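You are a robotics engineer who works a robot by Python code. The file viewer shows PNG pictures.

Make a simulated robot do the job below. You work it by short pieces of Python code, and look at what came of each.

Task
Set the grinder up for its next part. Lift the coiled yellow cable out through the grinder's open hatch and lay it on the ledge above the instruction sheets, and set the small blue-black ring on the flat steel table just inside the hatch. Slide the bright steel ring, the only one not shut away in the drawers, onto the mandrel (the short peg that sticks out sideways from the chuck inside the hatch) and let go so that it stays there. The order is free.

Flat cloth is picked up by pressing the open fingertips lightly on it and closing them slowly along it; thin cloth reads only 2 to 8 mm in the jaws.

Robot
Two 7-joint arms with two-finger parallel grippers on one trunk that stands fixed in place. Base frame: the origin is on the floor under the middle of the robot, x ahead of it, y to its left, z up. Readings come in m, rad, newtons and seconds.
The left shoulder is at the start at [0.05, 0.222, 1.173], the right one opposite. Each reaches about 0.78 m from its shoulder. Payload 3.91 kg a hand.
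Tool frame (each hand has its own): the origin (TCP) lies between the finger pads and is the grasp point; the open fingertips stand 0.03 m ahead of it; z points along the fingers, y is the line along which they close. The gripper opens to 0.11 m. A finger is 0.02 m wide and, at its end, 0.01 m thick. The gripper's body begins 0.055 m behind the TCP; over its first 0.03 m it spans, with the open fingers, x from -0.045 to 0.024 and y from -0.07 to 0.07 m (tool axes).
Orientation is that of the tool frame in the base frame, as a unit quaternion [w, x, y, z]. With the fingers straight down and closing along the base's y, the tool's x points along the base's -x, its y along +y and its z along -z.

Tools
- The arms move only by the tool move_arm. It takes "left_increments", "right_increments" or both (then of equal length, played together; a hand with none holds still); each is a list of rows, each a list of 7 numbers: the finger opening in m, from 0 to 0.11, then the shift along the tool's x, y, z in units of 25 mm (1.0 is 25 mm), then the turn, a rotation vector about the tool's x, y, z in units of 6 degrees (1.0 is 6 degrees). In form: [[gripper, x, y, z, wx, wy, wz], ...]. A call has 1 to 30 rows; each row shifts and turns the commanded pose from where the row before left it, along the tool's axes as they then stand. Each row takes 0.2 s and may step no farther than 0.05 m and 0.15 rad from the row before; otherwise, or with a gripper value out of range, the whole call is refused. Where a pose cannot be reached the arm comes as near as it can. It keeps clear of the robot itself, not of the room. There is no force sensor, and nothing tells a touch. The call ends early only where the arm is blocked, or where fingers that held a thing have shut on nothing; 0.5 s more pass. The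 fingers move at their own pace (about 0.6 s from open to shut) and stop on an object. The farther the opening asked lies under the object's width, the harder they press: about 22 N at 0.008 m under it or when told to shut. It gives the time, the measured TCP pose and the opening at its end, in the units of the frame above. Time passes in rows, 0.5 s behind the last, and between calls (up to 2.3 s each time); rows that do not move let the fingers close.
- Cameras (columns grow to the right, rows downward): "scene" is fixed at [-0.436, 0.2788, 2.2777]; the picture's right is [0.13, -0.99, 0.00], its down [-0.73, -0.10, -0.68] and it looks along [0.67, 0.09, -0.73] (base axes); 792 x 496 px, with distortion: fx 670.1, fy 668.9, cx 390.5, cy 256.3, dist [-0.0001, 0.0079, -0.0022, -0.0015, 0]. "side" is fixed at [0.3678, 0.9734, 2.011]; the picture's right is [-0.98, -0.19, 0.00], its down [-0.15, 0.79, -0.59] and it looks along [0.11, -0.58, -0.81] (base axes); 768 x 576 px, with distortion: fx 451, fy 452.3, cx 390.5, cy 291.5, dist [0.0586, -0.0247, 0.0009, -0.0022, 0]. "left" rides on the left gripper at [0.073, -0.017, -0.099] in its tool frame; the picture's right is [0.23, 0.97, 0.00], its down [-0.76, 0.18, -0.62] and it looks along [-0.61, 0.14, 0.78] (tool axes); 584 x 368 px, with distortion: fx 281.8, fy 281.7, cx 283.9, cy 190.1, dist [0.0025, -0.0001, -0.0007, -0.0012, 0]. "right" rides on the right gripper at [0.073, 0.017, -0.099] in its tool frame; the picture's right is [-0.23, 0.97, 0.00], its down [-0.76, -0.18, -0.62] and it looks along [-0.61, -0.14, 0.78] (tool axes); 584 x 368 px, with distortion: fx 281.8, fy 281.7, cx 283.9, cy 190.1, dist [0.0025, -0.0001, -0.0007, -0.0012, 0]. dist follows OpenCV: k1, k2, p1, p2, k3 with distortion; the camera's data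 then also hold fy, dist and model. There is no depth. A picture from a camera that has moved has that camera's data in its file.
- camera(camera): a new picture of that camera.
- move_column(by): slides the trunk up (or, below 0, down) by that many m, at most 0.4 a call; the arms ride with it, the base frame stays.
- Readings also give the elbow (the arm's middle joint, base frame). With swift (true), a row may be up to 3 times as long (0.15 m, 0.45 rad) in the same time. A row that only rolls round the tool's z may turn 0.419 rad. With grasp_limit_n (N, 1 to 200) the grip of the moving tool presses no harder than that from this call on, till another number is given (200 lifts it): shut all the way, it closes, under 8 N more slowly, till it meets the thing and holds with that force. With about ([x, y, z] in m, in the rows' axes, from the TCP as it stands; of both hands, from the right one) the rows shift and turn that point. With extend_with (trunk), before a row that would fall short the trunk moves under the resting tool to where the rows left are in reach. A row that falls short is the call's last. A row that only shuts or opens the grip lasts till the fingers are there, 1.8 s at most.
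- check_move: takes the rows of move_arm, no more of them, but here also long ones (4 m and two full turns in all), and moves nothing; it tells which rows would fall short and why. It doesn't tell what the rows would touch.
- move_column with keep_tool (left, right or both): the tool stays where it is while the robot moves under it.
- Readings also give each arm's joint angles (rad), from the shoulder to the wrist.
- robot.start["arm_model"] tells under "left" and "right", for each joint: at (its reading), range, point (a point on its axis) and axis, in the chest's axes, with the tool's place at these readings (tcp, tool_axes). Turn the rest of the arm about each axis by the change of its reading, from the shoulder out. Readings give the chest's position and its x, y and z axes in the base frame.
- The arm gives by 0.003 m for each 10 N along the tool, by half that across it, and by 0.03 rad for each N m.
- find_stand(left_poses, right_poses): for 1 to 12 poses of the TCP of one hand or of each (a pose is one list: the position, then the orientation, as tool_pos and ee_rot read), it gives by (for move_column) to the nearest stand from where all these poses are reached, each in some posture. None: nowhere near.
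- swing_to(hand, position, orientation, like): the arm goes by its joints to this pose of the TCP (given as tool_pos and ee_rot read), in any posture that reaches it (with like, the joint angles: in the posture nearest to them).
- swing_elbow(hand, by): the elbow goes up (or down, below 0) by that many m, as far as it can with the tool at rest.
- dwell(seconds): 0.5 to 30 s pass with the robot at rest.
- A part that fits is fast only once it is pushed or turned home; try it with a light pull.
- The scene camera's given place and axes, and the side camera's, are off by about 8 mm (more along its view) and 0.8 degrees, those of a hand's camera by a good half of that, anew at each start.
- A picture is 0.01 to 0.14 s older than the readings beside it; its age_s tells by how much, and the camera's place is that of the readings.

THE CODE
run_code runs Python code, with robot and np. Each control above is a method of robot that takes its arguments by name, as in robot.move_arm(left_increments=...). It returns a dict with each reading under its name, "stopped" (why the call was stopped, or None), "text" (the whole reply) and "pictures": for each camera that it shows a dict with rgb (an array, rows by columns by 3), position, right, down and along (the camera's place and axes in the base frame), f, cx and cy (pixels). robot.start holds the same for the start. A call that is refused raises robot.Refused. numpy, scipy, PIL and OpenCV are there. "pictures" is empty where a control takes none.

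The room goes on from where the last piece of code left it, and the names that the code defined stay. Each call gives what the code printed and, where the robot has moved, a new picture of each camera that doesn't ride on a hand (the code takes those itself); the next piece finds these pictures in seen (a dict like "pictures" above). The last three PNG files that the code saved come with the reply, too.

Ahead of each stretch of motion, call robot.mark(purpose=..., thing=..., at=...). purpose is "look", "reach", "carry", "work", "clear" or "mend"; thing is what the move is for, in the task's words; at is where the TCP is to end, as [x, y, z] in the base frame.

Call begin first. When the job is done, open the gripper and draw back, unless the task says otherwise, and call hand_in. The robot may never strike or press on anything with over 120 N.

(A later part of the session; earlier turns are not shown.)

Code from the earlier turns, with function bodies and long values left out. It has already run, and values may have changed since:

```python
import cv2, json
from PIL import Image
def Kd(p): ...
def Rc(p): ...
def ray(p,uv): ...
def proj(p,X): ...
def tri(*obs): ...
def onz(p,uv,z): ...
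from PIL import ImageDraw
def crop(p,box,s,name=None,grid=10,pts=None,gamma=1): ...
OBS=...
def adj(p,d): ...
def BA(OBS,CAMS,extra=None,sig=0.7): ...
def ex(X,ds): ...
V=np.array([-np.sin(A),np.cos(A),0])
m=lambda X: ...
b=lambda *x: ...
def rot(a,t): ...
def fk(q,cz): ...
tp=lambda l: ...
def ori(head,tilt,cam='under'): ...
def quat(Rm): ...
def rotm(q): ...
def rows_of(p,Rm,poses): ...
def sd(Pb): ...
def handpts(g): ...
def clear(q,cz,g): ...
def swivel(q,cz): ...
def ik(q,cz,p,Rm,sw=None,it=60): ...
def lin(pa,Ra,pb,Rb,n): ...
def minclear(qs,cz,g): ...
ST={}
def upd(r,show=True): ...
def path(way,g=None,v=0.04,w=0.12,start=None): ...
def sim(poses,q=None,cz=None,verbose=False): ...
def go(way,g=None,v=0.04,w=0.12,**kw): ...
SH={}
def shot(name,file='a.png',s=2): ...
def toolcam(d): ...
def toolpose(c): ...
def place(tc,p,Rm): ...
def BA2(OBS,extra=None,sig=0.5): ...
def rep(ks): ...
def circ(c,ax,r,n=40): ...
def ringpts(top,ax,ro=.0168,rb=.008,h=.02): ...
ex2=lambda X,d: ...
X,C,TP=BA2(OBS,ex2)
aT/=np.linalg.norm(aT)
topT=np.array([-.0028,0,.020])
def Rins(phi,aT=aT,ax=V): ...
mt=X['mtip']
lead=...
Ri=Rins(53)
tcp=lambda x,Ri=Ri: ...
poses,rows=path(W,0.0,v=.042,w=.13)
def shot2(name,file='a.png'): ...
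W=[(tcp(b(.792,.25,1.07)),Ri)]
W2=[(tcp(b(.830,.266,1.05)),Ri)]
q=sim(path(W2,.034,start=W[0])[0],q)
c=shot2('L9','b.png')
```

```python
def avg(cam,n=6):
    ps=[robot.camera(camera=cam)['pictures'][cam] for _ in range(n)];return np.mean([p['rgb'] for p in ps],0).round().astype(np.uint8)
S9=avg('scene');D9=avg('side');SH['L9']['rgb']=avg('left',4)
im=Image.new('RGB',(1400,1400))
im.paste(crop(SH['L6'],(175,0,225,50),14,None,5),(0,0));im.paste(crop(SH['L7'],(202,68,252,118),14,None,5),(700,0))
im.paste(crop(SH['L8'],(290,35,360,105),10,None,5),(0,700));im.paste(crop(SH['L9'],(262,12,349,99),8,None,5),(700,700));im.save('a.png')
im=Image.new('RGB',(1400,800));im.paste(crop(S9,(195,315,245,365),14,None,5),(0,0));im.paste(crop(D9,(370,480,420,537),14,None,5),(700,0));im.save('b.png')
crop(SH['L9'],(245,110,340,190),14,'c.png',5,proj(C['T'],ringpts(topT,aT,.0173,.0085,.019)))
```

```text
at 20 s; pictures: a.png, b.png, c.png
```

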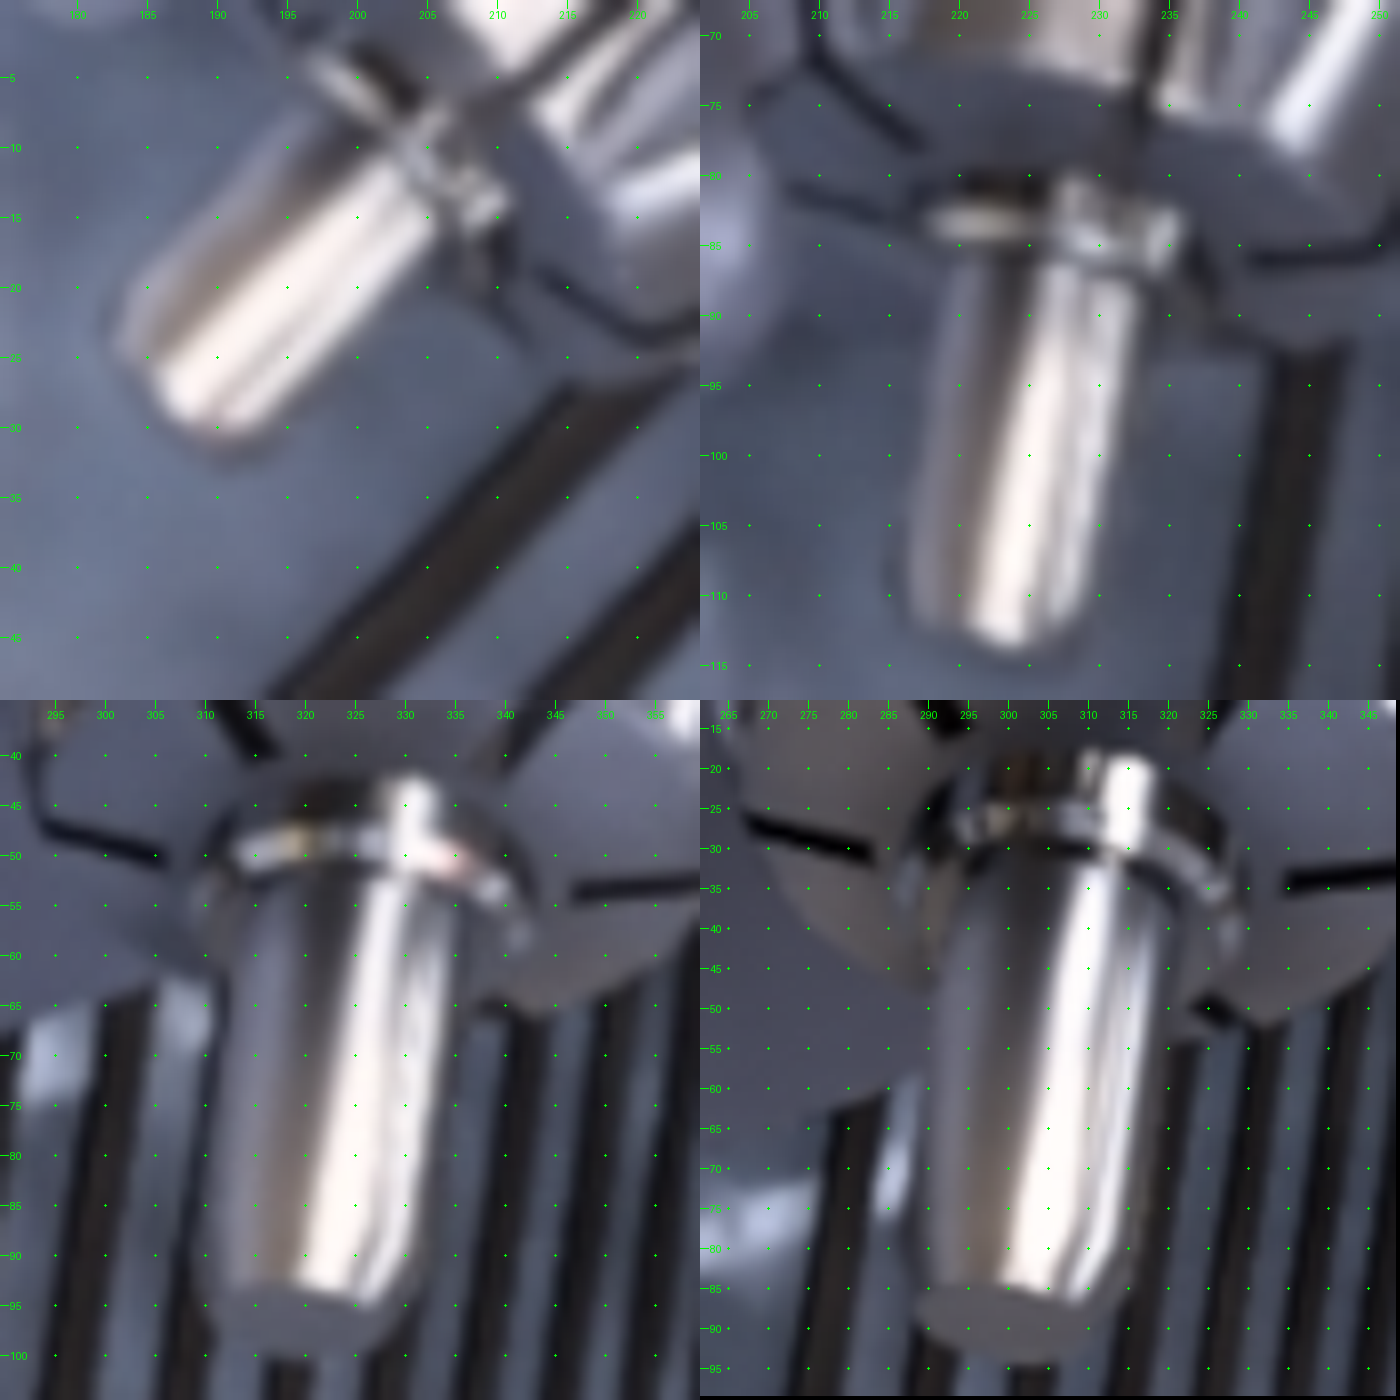

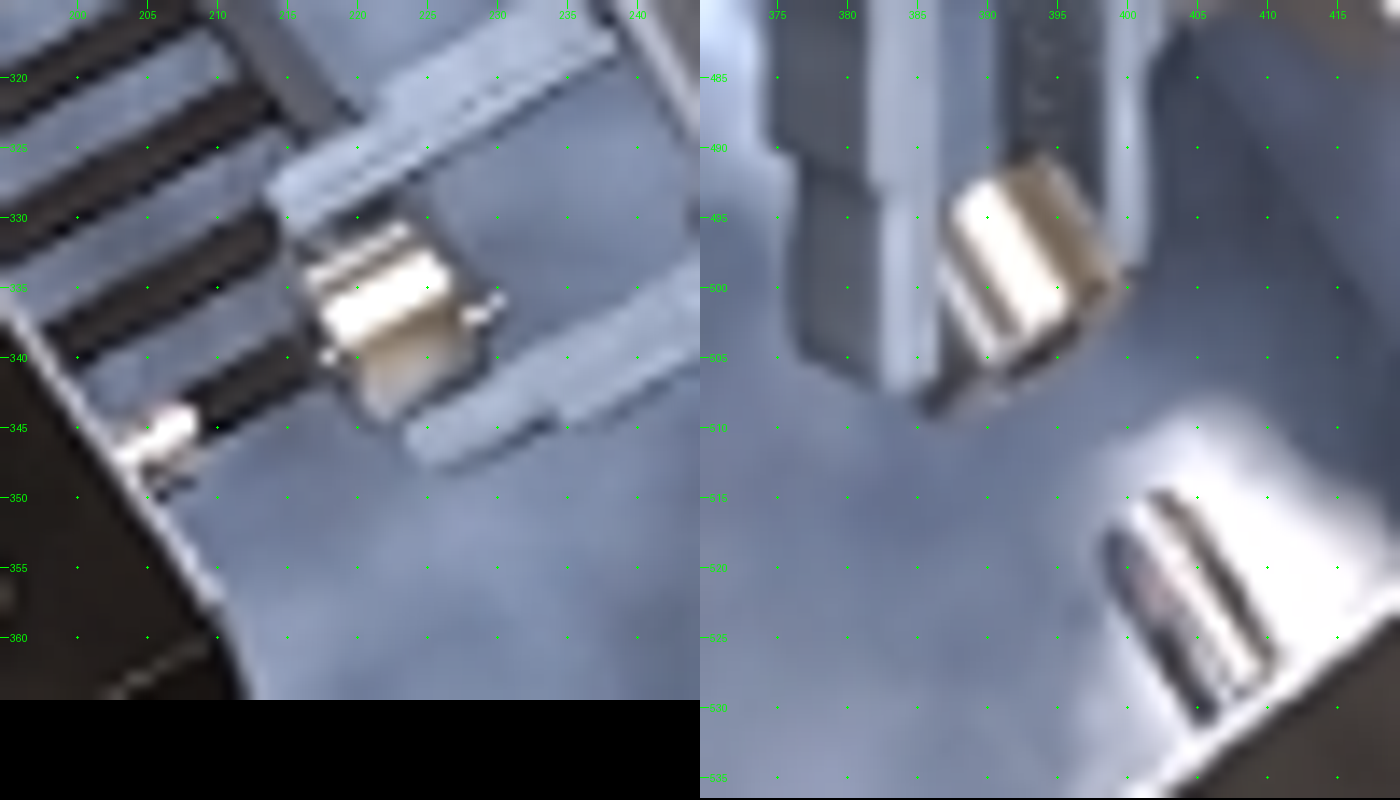

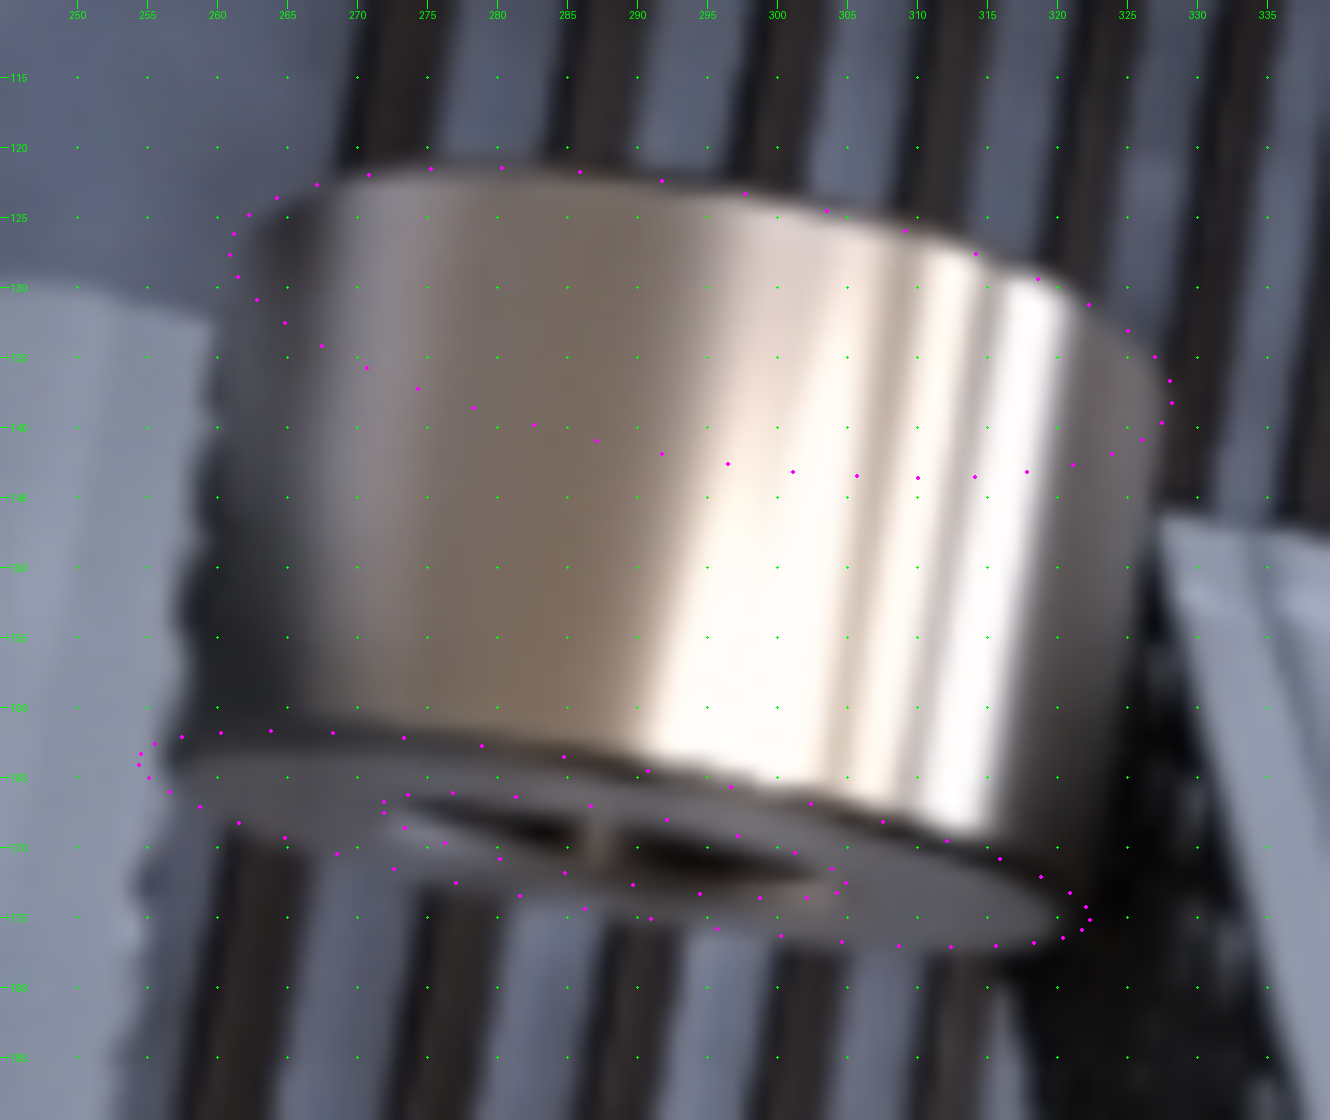

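```python
NEW={
'w1':{'L6':(293,101.7),'L7':(345.5,111.4),'L8':(384.8,105.3),'L9':(386.7,105)},
'w2':{'L6':(333.7,106.6),'L7':(387.4,88.1),'L8':(429.7,79.3),'L9':(434,77.4)},
'w3':{'L6':(382,130.5),'L7':(460,74.3),'L8':(520.6,60.8),'L9':(532.2,56.7)},
'w4':{'L6':(361.6,155.3),'L7':(455,113),'L8':(516.2,105.8),'L9':(529,104.3)},
'w5':{'L6':(263,190),'L7':(374.5,180.2),'L8':(417,182.2),'L9':(421,186.5)},
'w6':{'L7':(445.7,183),'L8':(507.7,186),'L9':(519.5,190.7)},
'w7':{'L7':(441,220.7),'L8':(503.2,229.5),'L9':(515.3,238)},
'w8':{'L8':(412,218.2),'L9':(416,224.6)},
'ped':{'L7':(168,84),'L8':(226.8,56),'L9':(189.8,42.5)},
'gr':{'L6':(140.5,102),'L8':(260,214),'S':(228.5,337),'D':(317.3,546.3)},
'nz':{'L6':(170,213),'S':(254.5,261)},
}
def sheet(O,name,rad=8,s=9):
    cols=['L6','L7','L8','L9'];w=2*rad*s;im=Image.new('RGB',(w*len(O),w*4))
    for i,k in enumerate(O):
        for j,c in enumerate(cols):
            if c in O[k]:
                u,v=O[k][c];t=crop(SH[c],(int(u)-rad+1,int(v)-rad+1,int(u)+rad+1,int(v)+rad+1),s,None,0,[(u,v)],gamma=.75);ImageDraw.Draw(t).text((2,2),f'{k} {c}',fill=(0,255,0));im.paste(t,(i*w,j*w))
    im.save(name)
sheet({k:NEW[k] for k in list(NEW)[:8]},'a.png',6,14)
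sheet({k:NEW[k] for k in list(NEW)[8:]},'b.png',16,9)
```

```text
at 20 s; pictures: a.png, b.png
```

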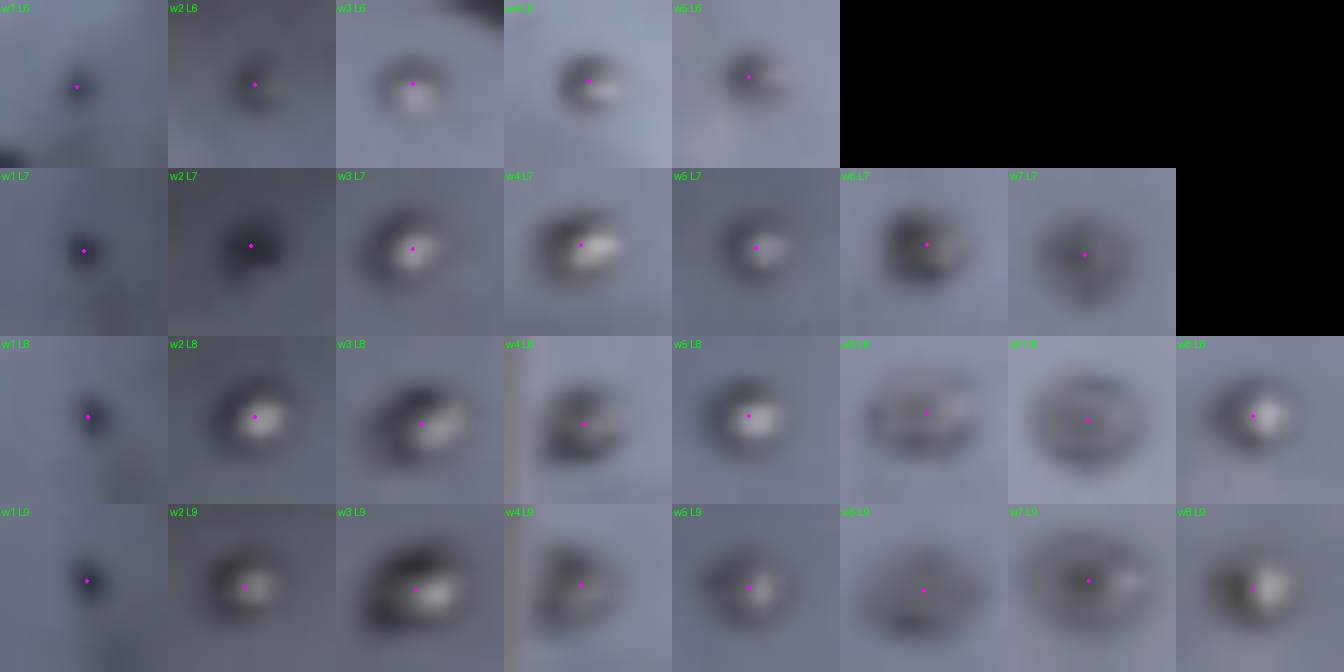

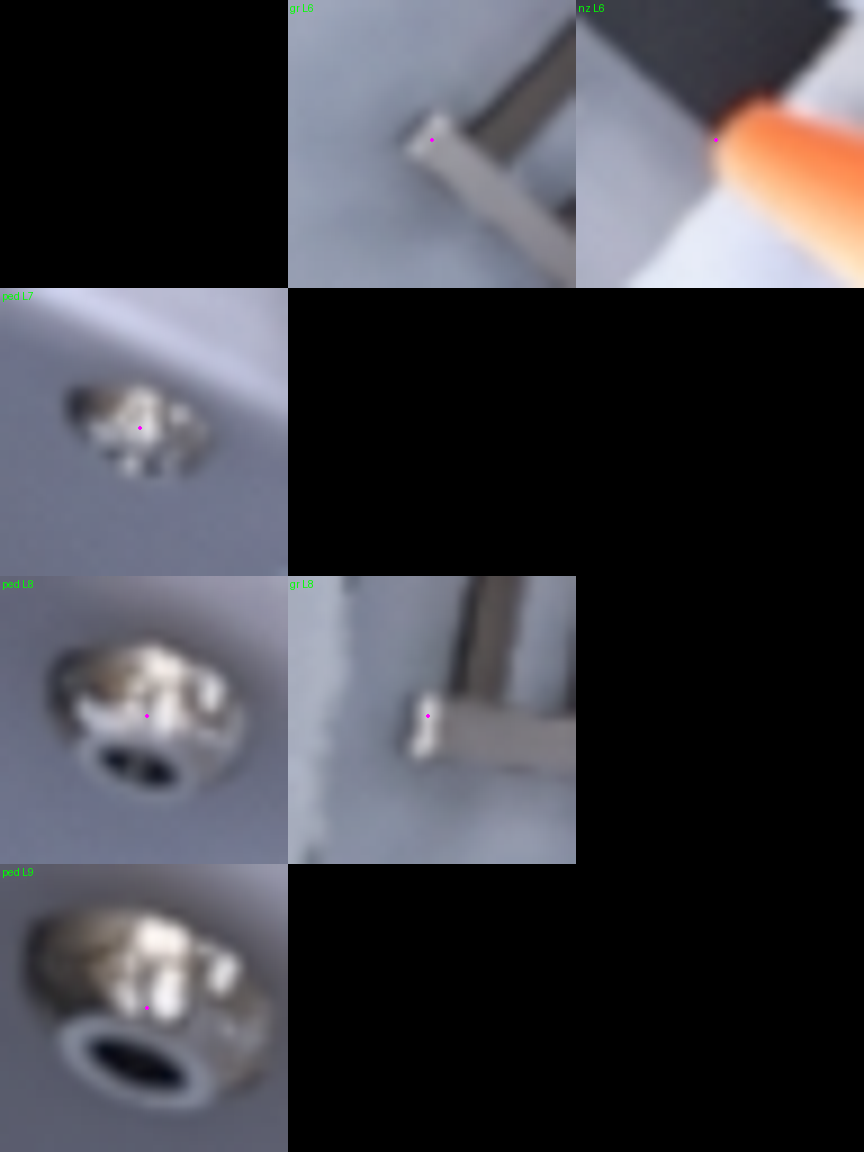

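```python
NEW['ped']={'L7':(166.6,88.0),'L8':(225.9,61.7),'L9':(188.8,48.6)}
NEW['gr'].update(L6=(139.9,101.5),L8=(259.8,215));NEW.pop('nz')
NEW.update(tip={'L9':(300.9,89.6),'L8':(319.8,96.8),'L7':(222.7,113.9),'L6':(186.6,28.0)},
 sl={'L9':(283.3,31.2),'L8':(305.8,50.3),'L7':(215.3,83.6)},sr={'L9':(334.5,34.5),'L8':(346.5,53.8),'L7':(240.7,86.2),'L6':(213,18.7)},so={'L9':(267,26.5),'L8':(293.7,47),'L7':(207.7,81)},
 red={'L7':(373.5,114.4),'L8':(421,107.5),'L9':(425,107.8),'L6':(311.5,117.8)})
OBS.update(NEW)
X,C,TP=BA2(OBS,ex2);rep(list(NEW)+['mtip','steel2'])
p9,R9=TP['L9'];print('lead',m(p9+R9@lead),'axis',m(R9@aT),'tip',m(X['tip']))
print('steel in tool',toolpose(SH['L5'])[1].T@(X['steel2']-toolpose(SH['L5'])[0]))
mp=lambda t:np.vstack([circ(t,V,.0062,16),circ(t+.004*V,V,.0075,16),circ(t+.03*V,V,.0075,16)])
rp=ringpts(p9+R9@topT,R9@aT,.0173,.0085,.019)
im=Image.new('RGB',(1400,800));im.paste(crop(S9,(195,315,245,365),14,None,5,proj(C['S'],np.vstack([rp,mp(X['tip'])]))),(0,0));im.paste(crop(D9,(370,480,420,537),14,None,5,proj(C['D'],np.vstack([rp,mp(X['tip'])]))),(700,0));im.save('b.png')
crop(SH['L9'],(230,10,370,190),7,'a.png',10,proj(C['L9'],np.vstack([rp,mp(X['tip'])])),gamma=.7)
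```

```text
cost 192.42476414931588 mount [-0.0032 -0.0019 -0.0008  0.0099  0.0021  0.0045  0.0001  0.0012 -0.0001]
w1 [0.5913 1.3463 0.82  ] [1.3701 0.5338 0.82  ] {'L6': [0.0, -0.1], 'L7': [0.0, 0.1], 'L8': [0.1, -0.1], 'L9': [-0.1, 0.1]}
w2 [0.5926 1.5041 0.8855] [1.4826 0.6445 0.8855] {'L6': [-0.1, 0.1], 'L7': [0.1, 0.2], 'L8': [-0.1, -0.2], 'L9': [0.0, -0.1]}
w3 [0.5968 1.5183 1.0812] [1.4956 0.6516 1.0812] {'L6': [0.0, 0.5], 'L7': [-0.2, -0.2], 'L8': [-0.0, 0.1], 'L9': [0.0, -0.2]}
w4 [0.6701 1.43   1.0837] [1.485  0.5373 1.0837] {'L6': [0.2, 0.1], 'L7': [-0.3, 0.2], 'L8': [0.5, -0.2], 'L9': [-0.3, 0.1]}
w5 [0.803  1.2948 0.8862] [1.4834 0.3478 0.8862] {'L6': [18.3, -21.2], 'L7': [-0.1, 0.2], 'L8': [-0.2, 0.5], 'L9': [0.1, 0.5]}
w6 [0.8062 1.3014 1.0817] [1.4903 0.3502 1.0817] {'L7': [0.0, -0.0], 'L8': [-0.1, -0.1], 'L9': [0.1, 0.1]}
w7 [0.8756 1.23   1.082 ] [1.4889 0.2506 1.082 ] {'L7': [-0.0, 0.1], 'L8': [0.0, 0.0], 'L9': [0.0, -0.1]}
w8 [0.8832 1.2373 0.8796] [1.4994 0.2504 0.8796] {'L8': [-0.1, 0.0], 'L9': [0.1, -0.0]}
ped [0.3393 0.7886 0.9787] [0.7976 0.3177 0.9787] {'L7': [0.4, 0.1], 'L8': [0.1, -0.0], 'L9': [-0.3, -0.0]}
gr [0.5621 0.8448 0.8228] [0.9948 0.1998 0.8228] {'L6': [-0.0, -0.1], 'L8': [-0.1, -0.1], 'S': [-0.4, 0.0], 'D': [-0.4, -0.4]}
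tip [0.3816 0.7932 1.0495] [0.8307 0.291  1.0495] {'L9': [-0.3, -0.3], 'L8': [0.1, -0.2], 'L7': [0.4, 0.3], 'L6': [-0.5, 0.5]}
sl [0.3533 0.8086 1.0385] [0.8215 0.3219 1.0385] {'L9': [-0.1, 0.0], 'L8': [0.2, 0.2], 'L7': [-0.1, -0.4]}
sr [0.3649 0.82   1.0607] [0.8379 0.3218 1.0607] {'L9': [-0.0, 0.1], 'L8': [0.1, 0.1], 'L7': [0.1, -0.1], 'L6': [-0.0, -0.5]}
so [0.3481 0.8054 1.0319] [0.8157 0.3233 1.0319] {'L9': [0.5, 0.3], 'L8': [-0.2, -0.2], 'L7': [-0.6, -0.3]}
red [0.6079 1.3366 0.9119] [1.375  0.5153 0.9119] {'L7': [0.3, -0.2], 'L8': [-0.2, 0.2], 'L9': [0.1, -0.5], 'L6': [-0.7, 0.4]}
mtip [0.3812 0.7937 1.0499] [0.8308 0.2917 1.0499] {'S': [0.4, -0.2], 'D': [0.2, 0.3]}
steel2 [0.7235 0.3386 1.2941] [ 0.7511 -0.2721  1.2941] {'S': [0.2, 0.5], 'D': [0.3, 0.3], 'L3b': [0.4, 0.3], 'L4b': [-0.4, -0.1]}
lead [0.8296 0.2663 1.0511] axis [0.0032 1.     0.0047] tip [0.8307 0.291  1.0495]
steel in tool [-0.0019 -0.0001  0.0204]
at 20 s; pictures: b.png, a.png
```

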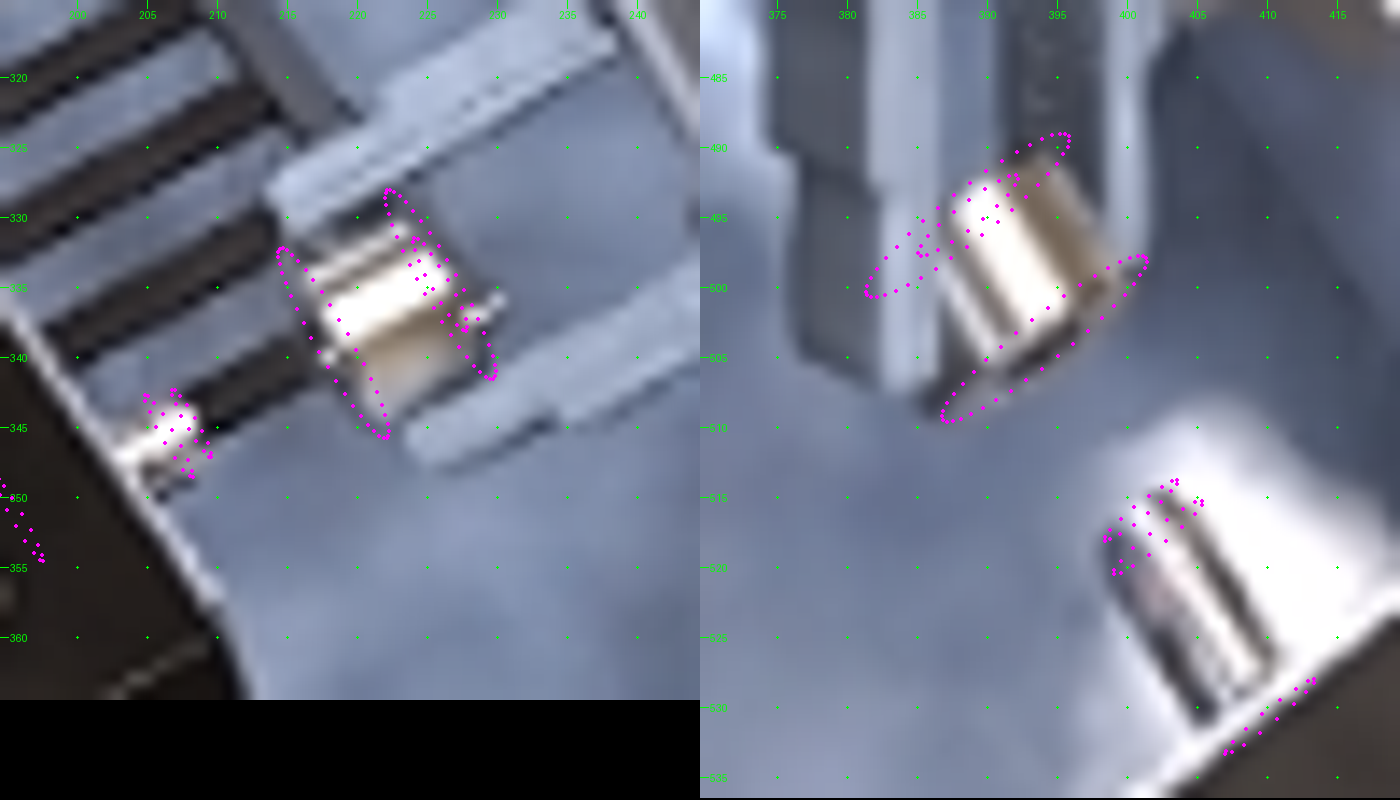

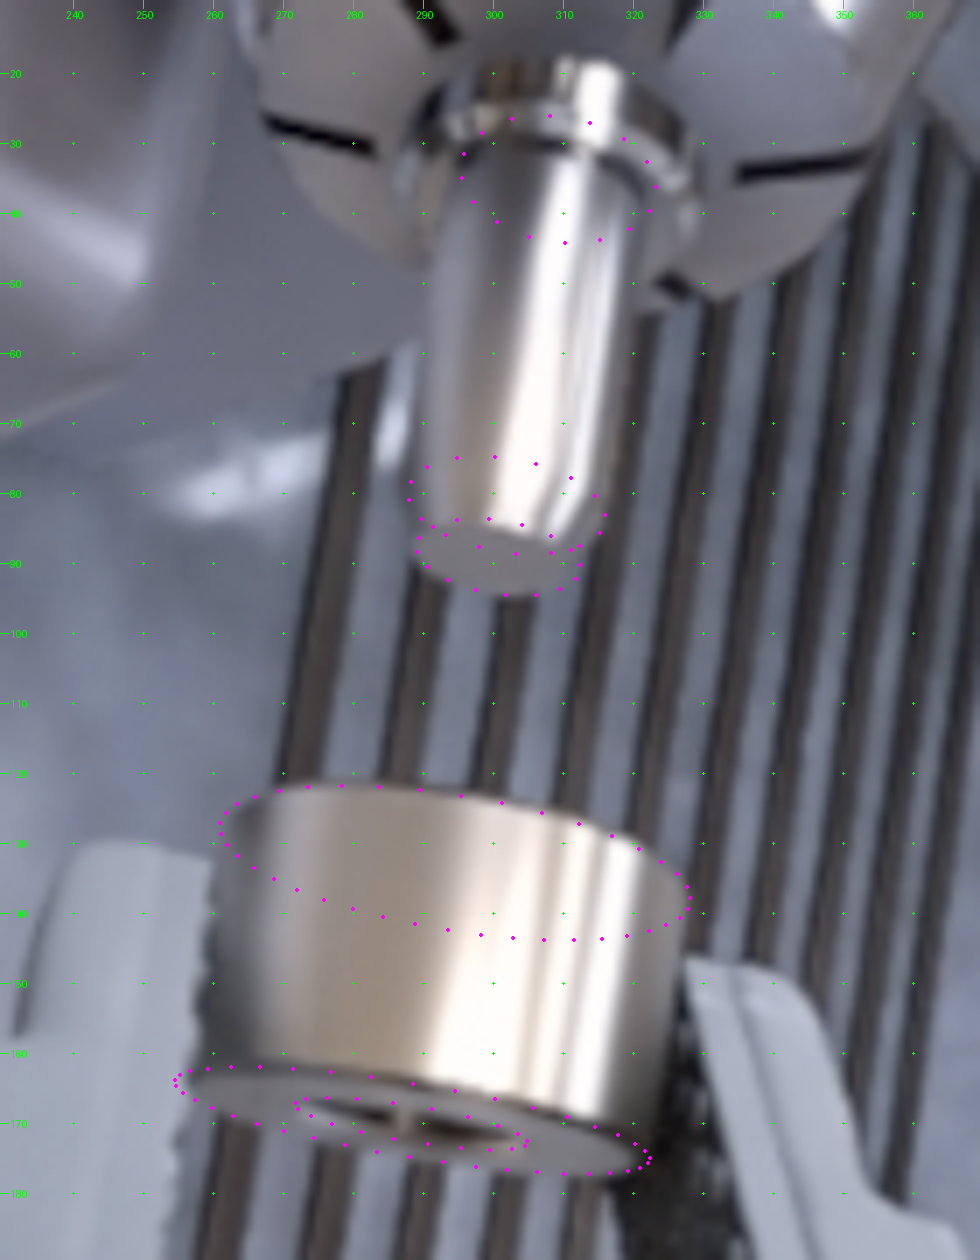

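```python
OBS['w5'].pop('L6')
X,C,TP=BA2(OBS,ex2);rep(['tip','sl','sr','steel2'])
p9,R9=TP['L9'];print('lead',m(p9+R9@lead),'axis',m(R9@aT))
p5,R5=toolpose(SH['L5']);t5=R5.T@(X['steel2']-p5);o,v=ray(C['T'],(288.4,170.1));print(t5,o+v*((t5-o)@v),topT)
topT=o+v*((t5-o)@v);lead=topT+.019*aT
axp=X['tip']+b(-.0003,0,0)
tgt=axp-.0025*V-Ri@lead
poses,rows=path([(tgt,Ri)],0.0,v=.008,start=(p9,R9));print(m(tgt-p9))
robot.mark(purpose='carry',thing='bright steel ring',at=(axp+.028*V-Ri@lead).tolist())
upd(robot.move_arm(left_increments=rows));c=shot2('L10',None)
p10,R10=toolpose(SH['L10']);print('lead',m(p10+R10@lead),m(R10@aT))
crop(c,(230,40,370,190),8,'a.png',10,proj(c,np.vstack([ringpts(p10+R10@topT,R10@aT,.0173,.0085,.019),mp(X['tip'])])),gamma=.7)
```

```text
cost 40.355156758497436 mount [-0.0031 -0.0018 -0.001   0.0102  0.0014  0.004   0.0001  0.0012 -0.0002]
tip [0.3815 0.7927 1.0499] [0.8303 0.2908 1.0499] {'L9': [-0.3, -0.3], 'L8': [0.1, -0.1], 'L7': [0.4, 0.3], 'L6': [-0.4, 0.4]}
sl [0.3532 0.8081 1.0389] [0.8212 0.3217 1.0389] {'L9': [-0.1, 0.0], 'L8': [0.2, 0.2], 'L7': [-0.1, -0.4]}
sr [0.3648 0.8195 1.061 ] [0.8374 0.3215 1.061 ] {'L9': [0.0, 0.1], 'L8': [0.1, 0.1], 'L7': [0.1, -0.1], 'L6': [0.0, -0.5]}
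steel2 [0.7233 0.3385 1.2942] [ 0.7508 -0.2721  1.2942] {'S': [0.2, 0.5], 'D': [0.3, 0.3], 'L3b': [0.4, 0.3], 'L4b': [-0.4, -0.1]}
lead [0.8296 0.2663 1.0511] axis [0.0031 1.     0.0048]
[-0.0018 -0.0002  0.0202] [-0.0025  0.      0.0197] [-0.0028  0.      0.02  ]
[ 0.0006  0.022  -0.0015]
t 21.5 stop None p [0.396  0.7635 1.0632] m [0.8199 0.2599 1.0632] g 0.0334 q [ 1.761  1.194 -2.168  0.883  0.925 -1.267 -0.604] cz 1.2351 sw 24 
  {'fing': (0.048, 'chuck'), 'body': (0.013, 'nozzle'), 'cam': (0.081, 'chuck'), 'wr': (0.059, 'nozzle'), 'fore': (0.063, 'handles'), 'elbow': (0.046, 'handles')}
lead [0.8298 0.2896 1.0502] [-0.0063  1.     -0.0014]
at 22 s; pictures: scene, side, a.png
```

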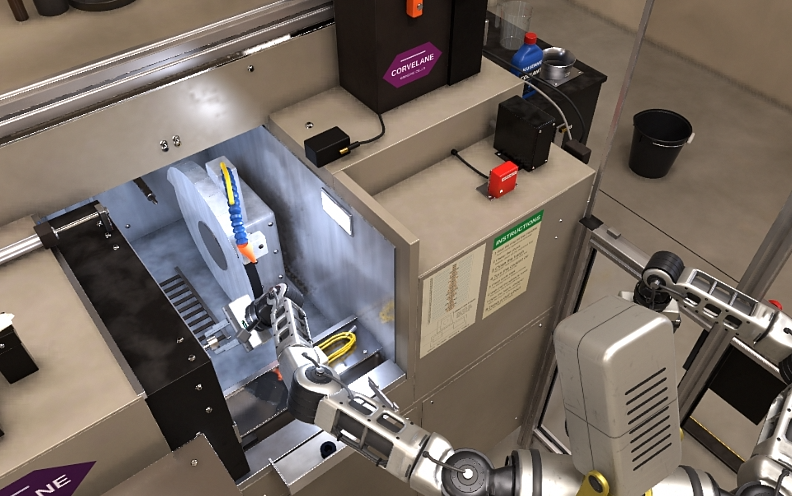

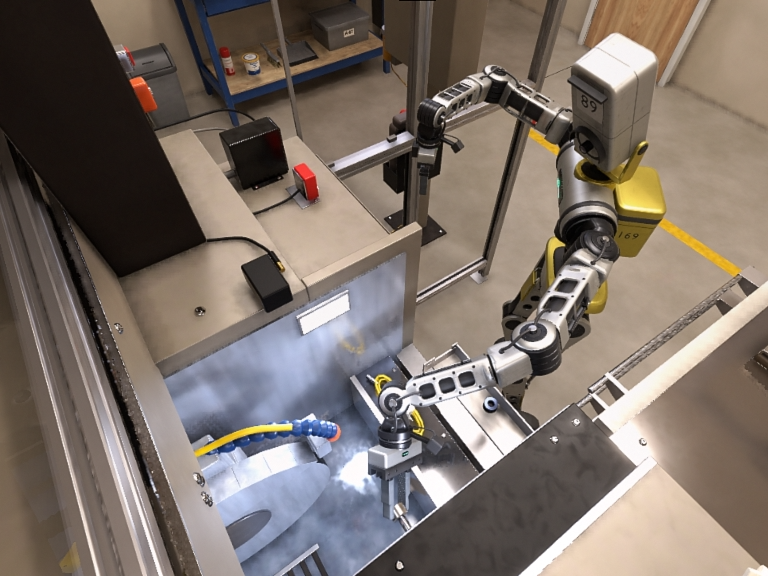

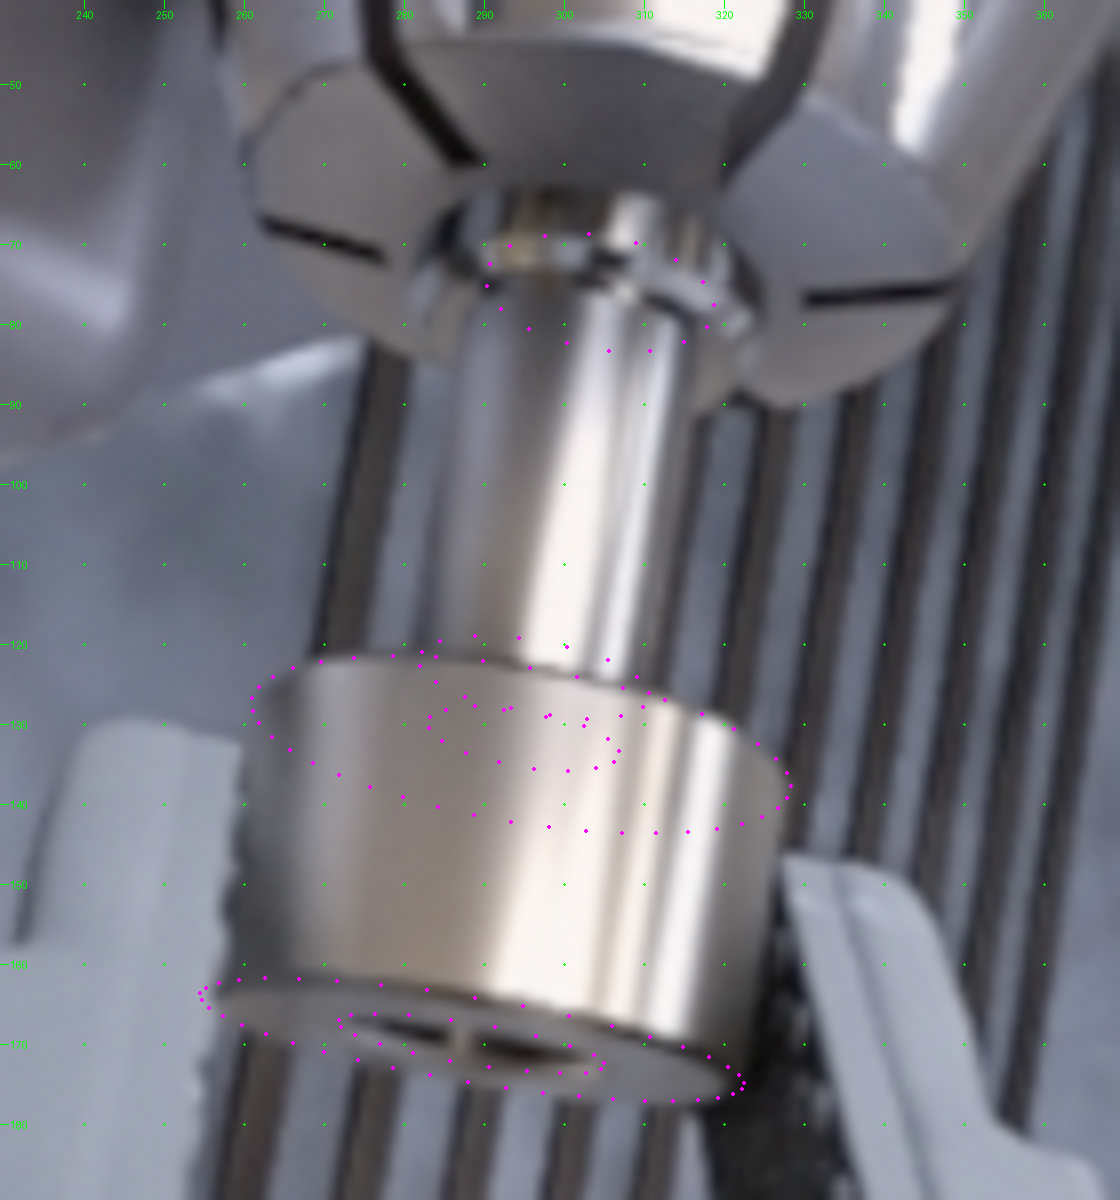

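```python
SH['L10']['rgb']=c['rgb']=avg('left',4)
def rect(c,org,ea,eb,ra,rb,res):
    a=np.arange(ra[0],ra[1],res);b_=np.arange(rb[1],rb[0],-res);A_,B_=np.meshgrid(a,b_)
    uv=proj(c,org+A_.reshape(-1,1)*ea+B_.reshape(-1,1)*eb).reshape(len(b_),len(a),2).astype(np.float32)
    im=cv2.remap(c['rgb'],uv[...,0],uv[...,1],cv2.INTER_CUBIC);im=(255*(im/255.)**.7).astype(np.uint8)
    for x in(-.0173,-.0075,0,.0075,.0173): im[::8,int(round((x-ra[0])/res))]=(255,0,255)
    return im
out=[]
for cc in(C['L7'],C['L8'],C['L9'],c):
    d=X['tip']-cc['position'];ea=np.cross(d,V);ea/=np.linalg.norm(ea);out.append(rect(cc,X['tip'],ea,V,(-.025,.025),(-.05,.06),.000125))
Image.fromarray(np.hstack(out)).save('a.png')
out=[]
for k,n in(('S','scene'),('D','side')):
    cc=dict(C[k]);cc['rgb']=avg(n);d=X['tip']-cc['position'];ea=np.cross(d,V);ea/=np.linalg.norm(ea);print(m(ea));out.append(rect(cc,X['tip'],ea,V,(-.035,.035),(-.05,.06),.000125))
Image.fromarray(np.hstack(out)).save('b.png')
```

```text
[ 0.7936 -0.      0.6085]
[ 0.9921  0.     -0.1258]
at 22 s; pictures: a.png, b.png
```

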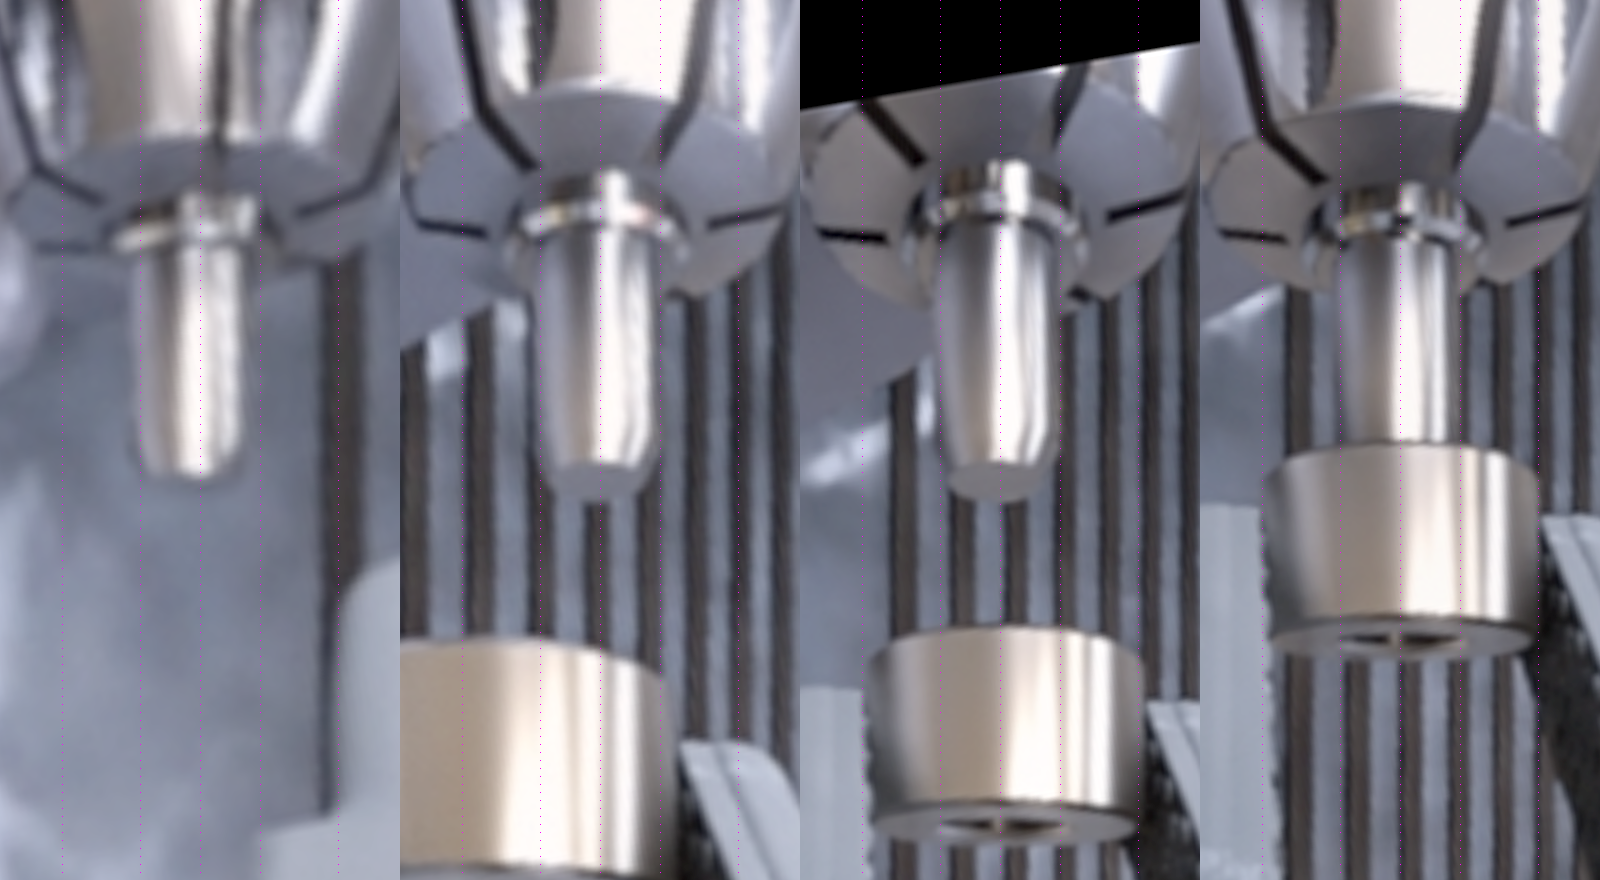

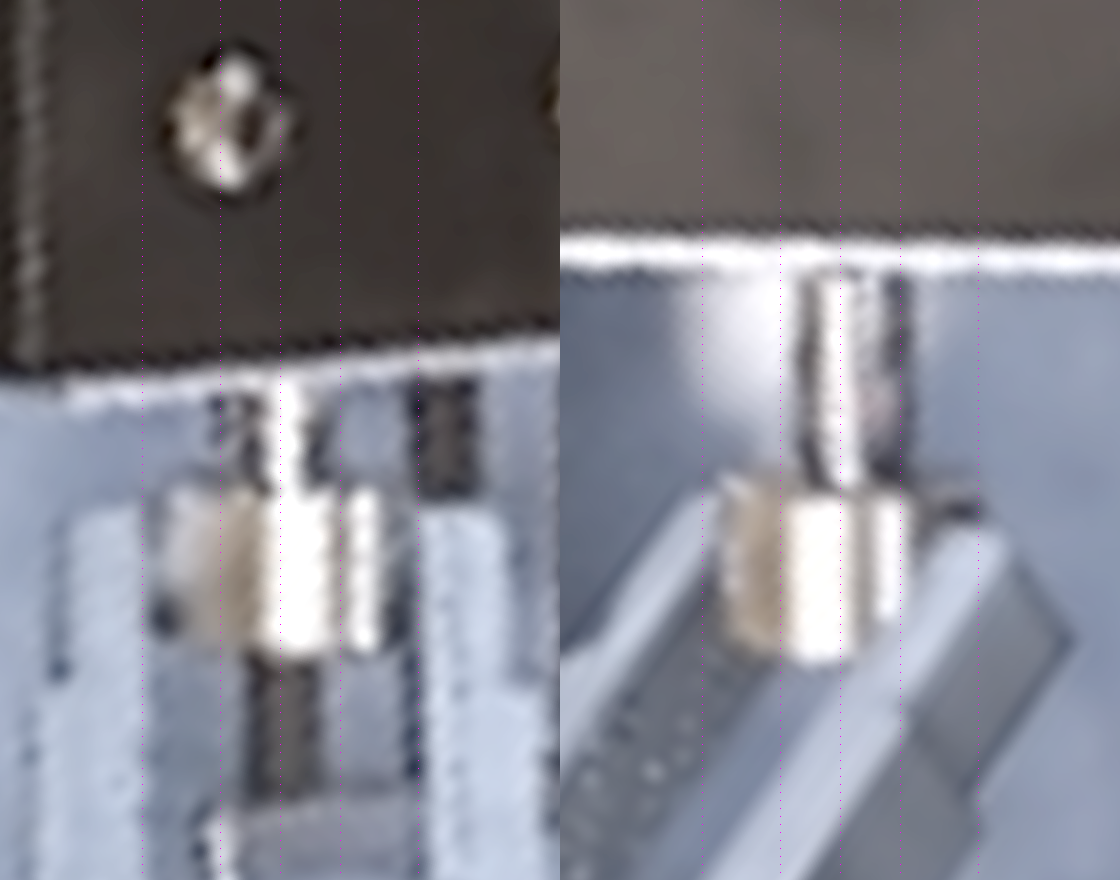

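```python
robot.mark(purpose='work',thing='bright steel ring',at=(axp+.028*V-Ri@lead).tolist())
dirv=b(-.012,1,-.004)
def slide(d,n,g=0.0):
    st=ST['R'].T@(dirv*d/n)/.025;return [[g]+st.tolist()+[0,0,0]]*n
def look(name):
    global c
    c=shot2(name,None);p,Rm=toolpose(SH[name]);print('lead',m(p+Rm@lead),m(Rm@aT))
    crop(c,(230,60,370,200),8,'a.png',10,proj(c,np.vstack([ringpts(p+Rm@topT,Rm@aT,.0173,.0085,.019),mp(X['tip'])])),gamma=.7)
upd(robot.move_arm(left_increments=slide(.014,4)));look('L11')
```

```text
t 22.8 stop None p [0.3875 0.7716 1.0641] m [0.8196 0.2716 1.0641] g 0.0334 q [ 1.765  1.22  -2.164  0.88   0.918 -1.25  -0.621] cz 1.2351 sw 23 
  {'fing': (0.034, 'chuck'), 'body': (0.014, 'nozzle'), 'cam': (0.069, 'chuck'), 'wr': (0.061, 'nozzle'), 'fore': (0.054, 'handles'), 'elbow': (0.039, 'handles')}
lead [0.8296 0.3027 1.051 ] [-0.0062  1.     -0.0033]
at 23 s; pictures: scene, side, a.png
```

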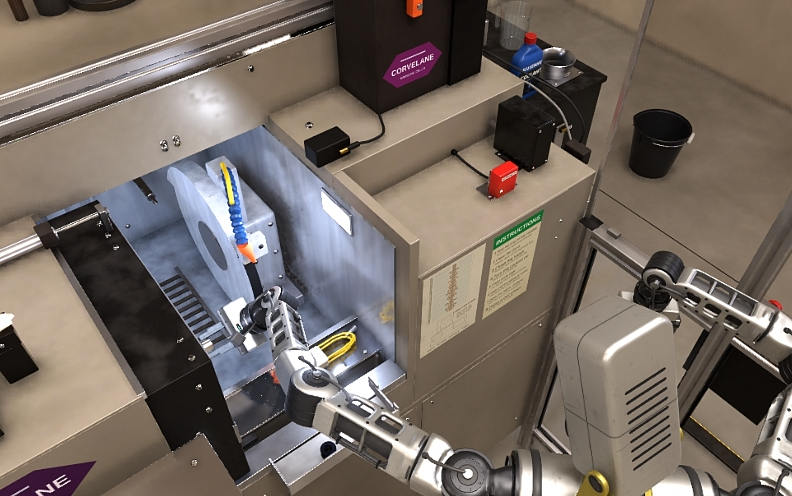

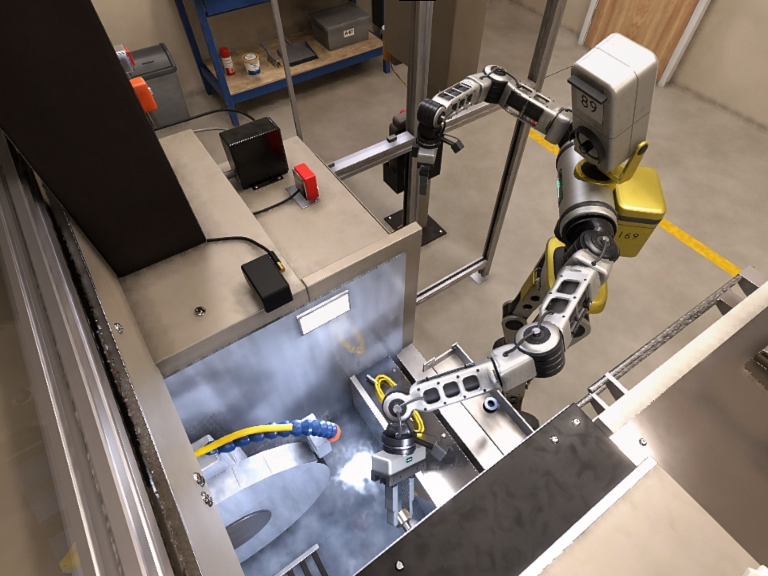

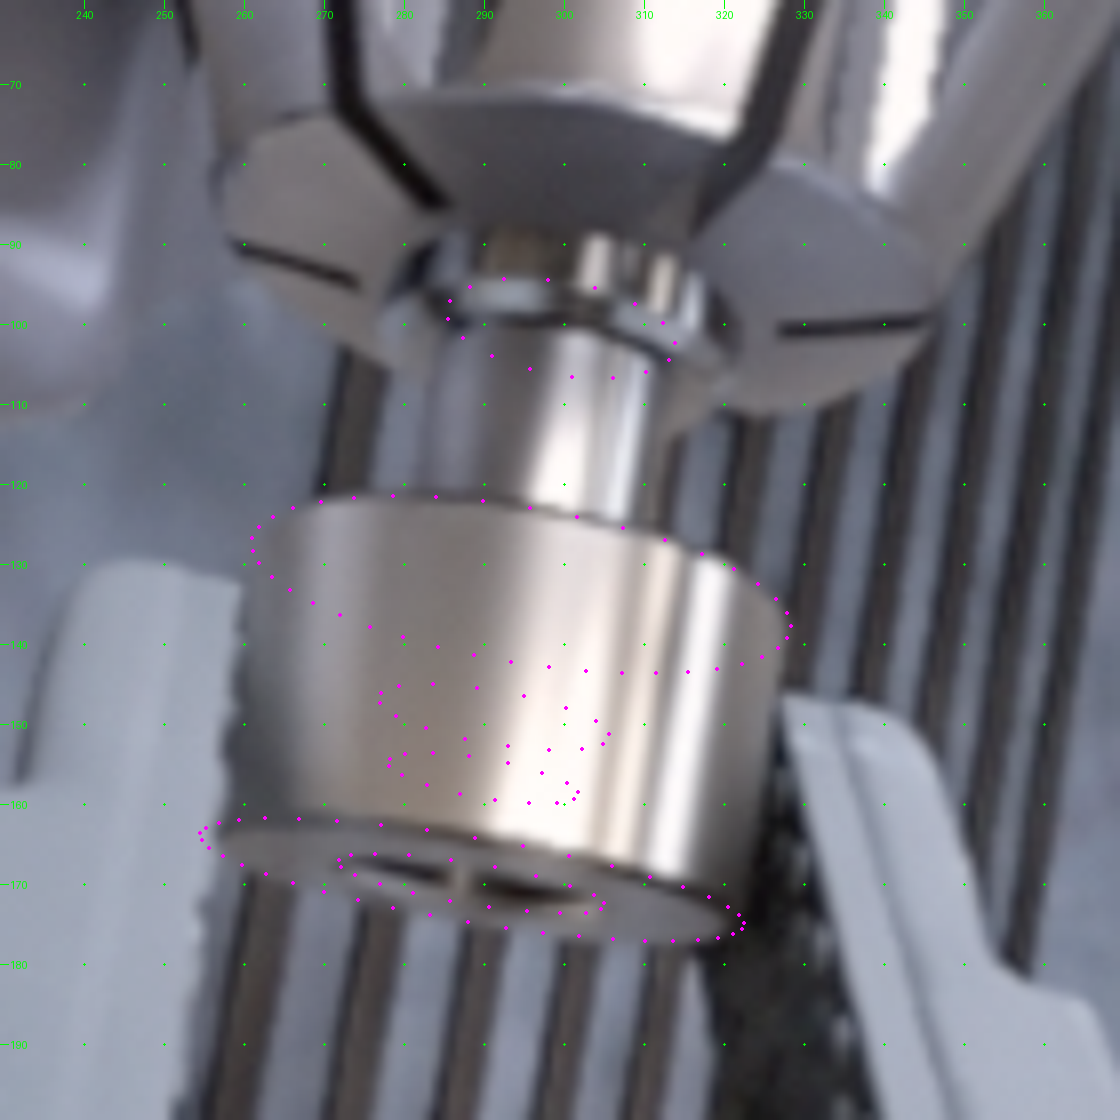

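```python
upd(robot.move_arm(left_increments=slide(.012,3)+slide(.0055,3)));look('L12')
crop(np.ascontiguousarray(SH['L1']['rgb'][::-1,::-1]),(310,260,440,368),8,'b.png',0)
```

```text
t 24.0 stop None p [0.3769 0.7821 1.0639] m [0.8195 0.2865 1.0639] g 0.0334 q [ 1.765  1.244 -2.159  0.873  0.915 -1.227 -0.646] cz 1.2351 sw 23 
  {'fing': (0.021, 'chuck'), 'body': (0.02, 'nozzle'), 'cam': (0.058, 'chuck'), 'wr': (0.065, 'nozzle'), 'fore': (0.046, 'handles'), 'elbow': (0.033, 'handles')}
lead [0.83   0.3165 1.0503] [-0.004   1.     -0.0055]
at 24 s; pictures: scene, side, a.png, b.png
```

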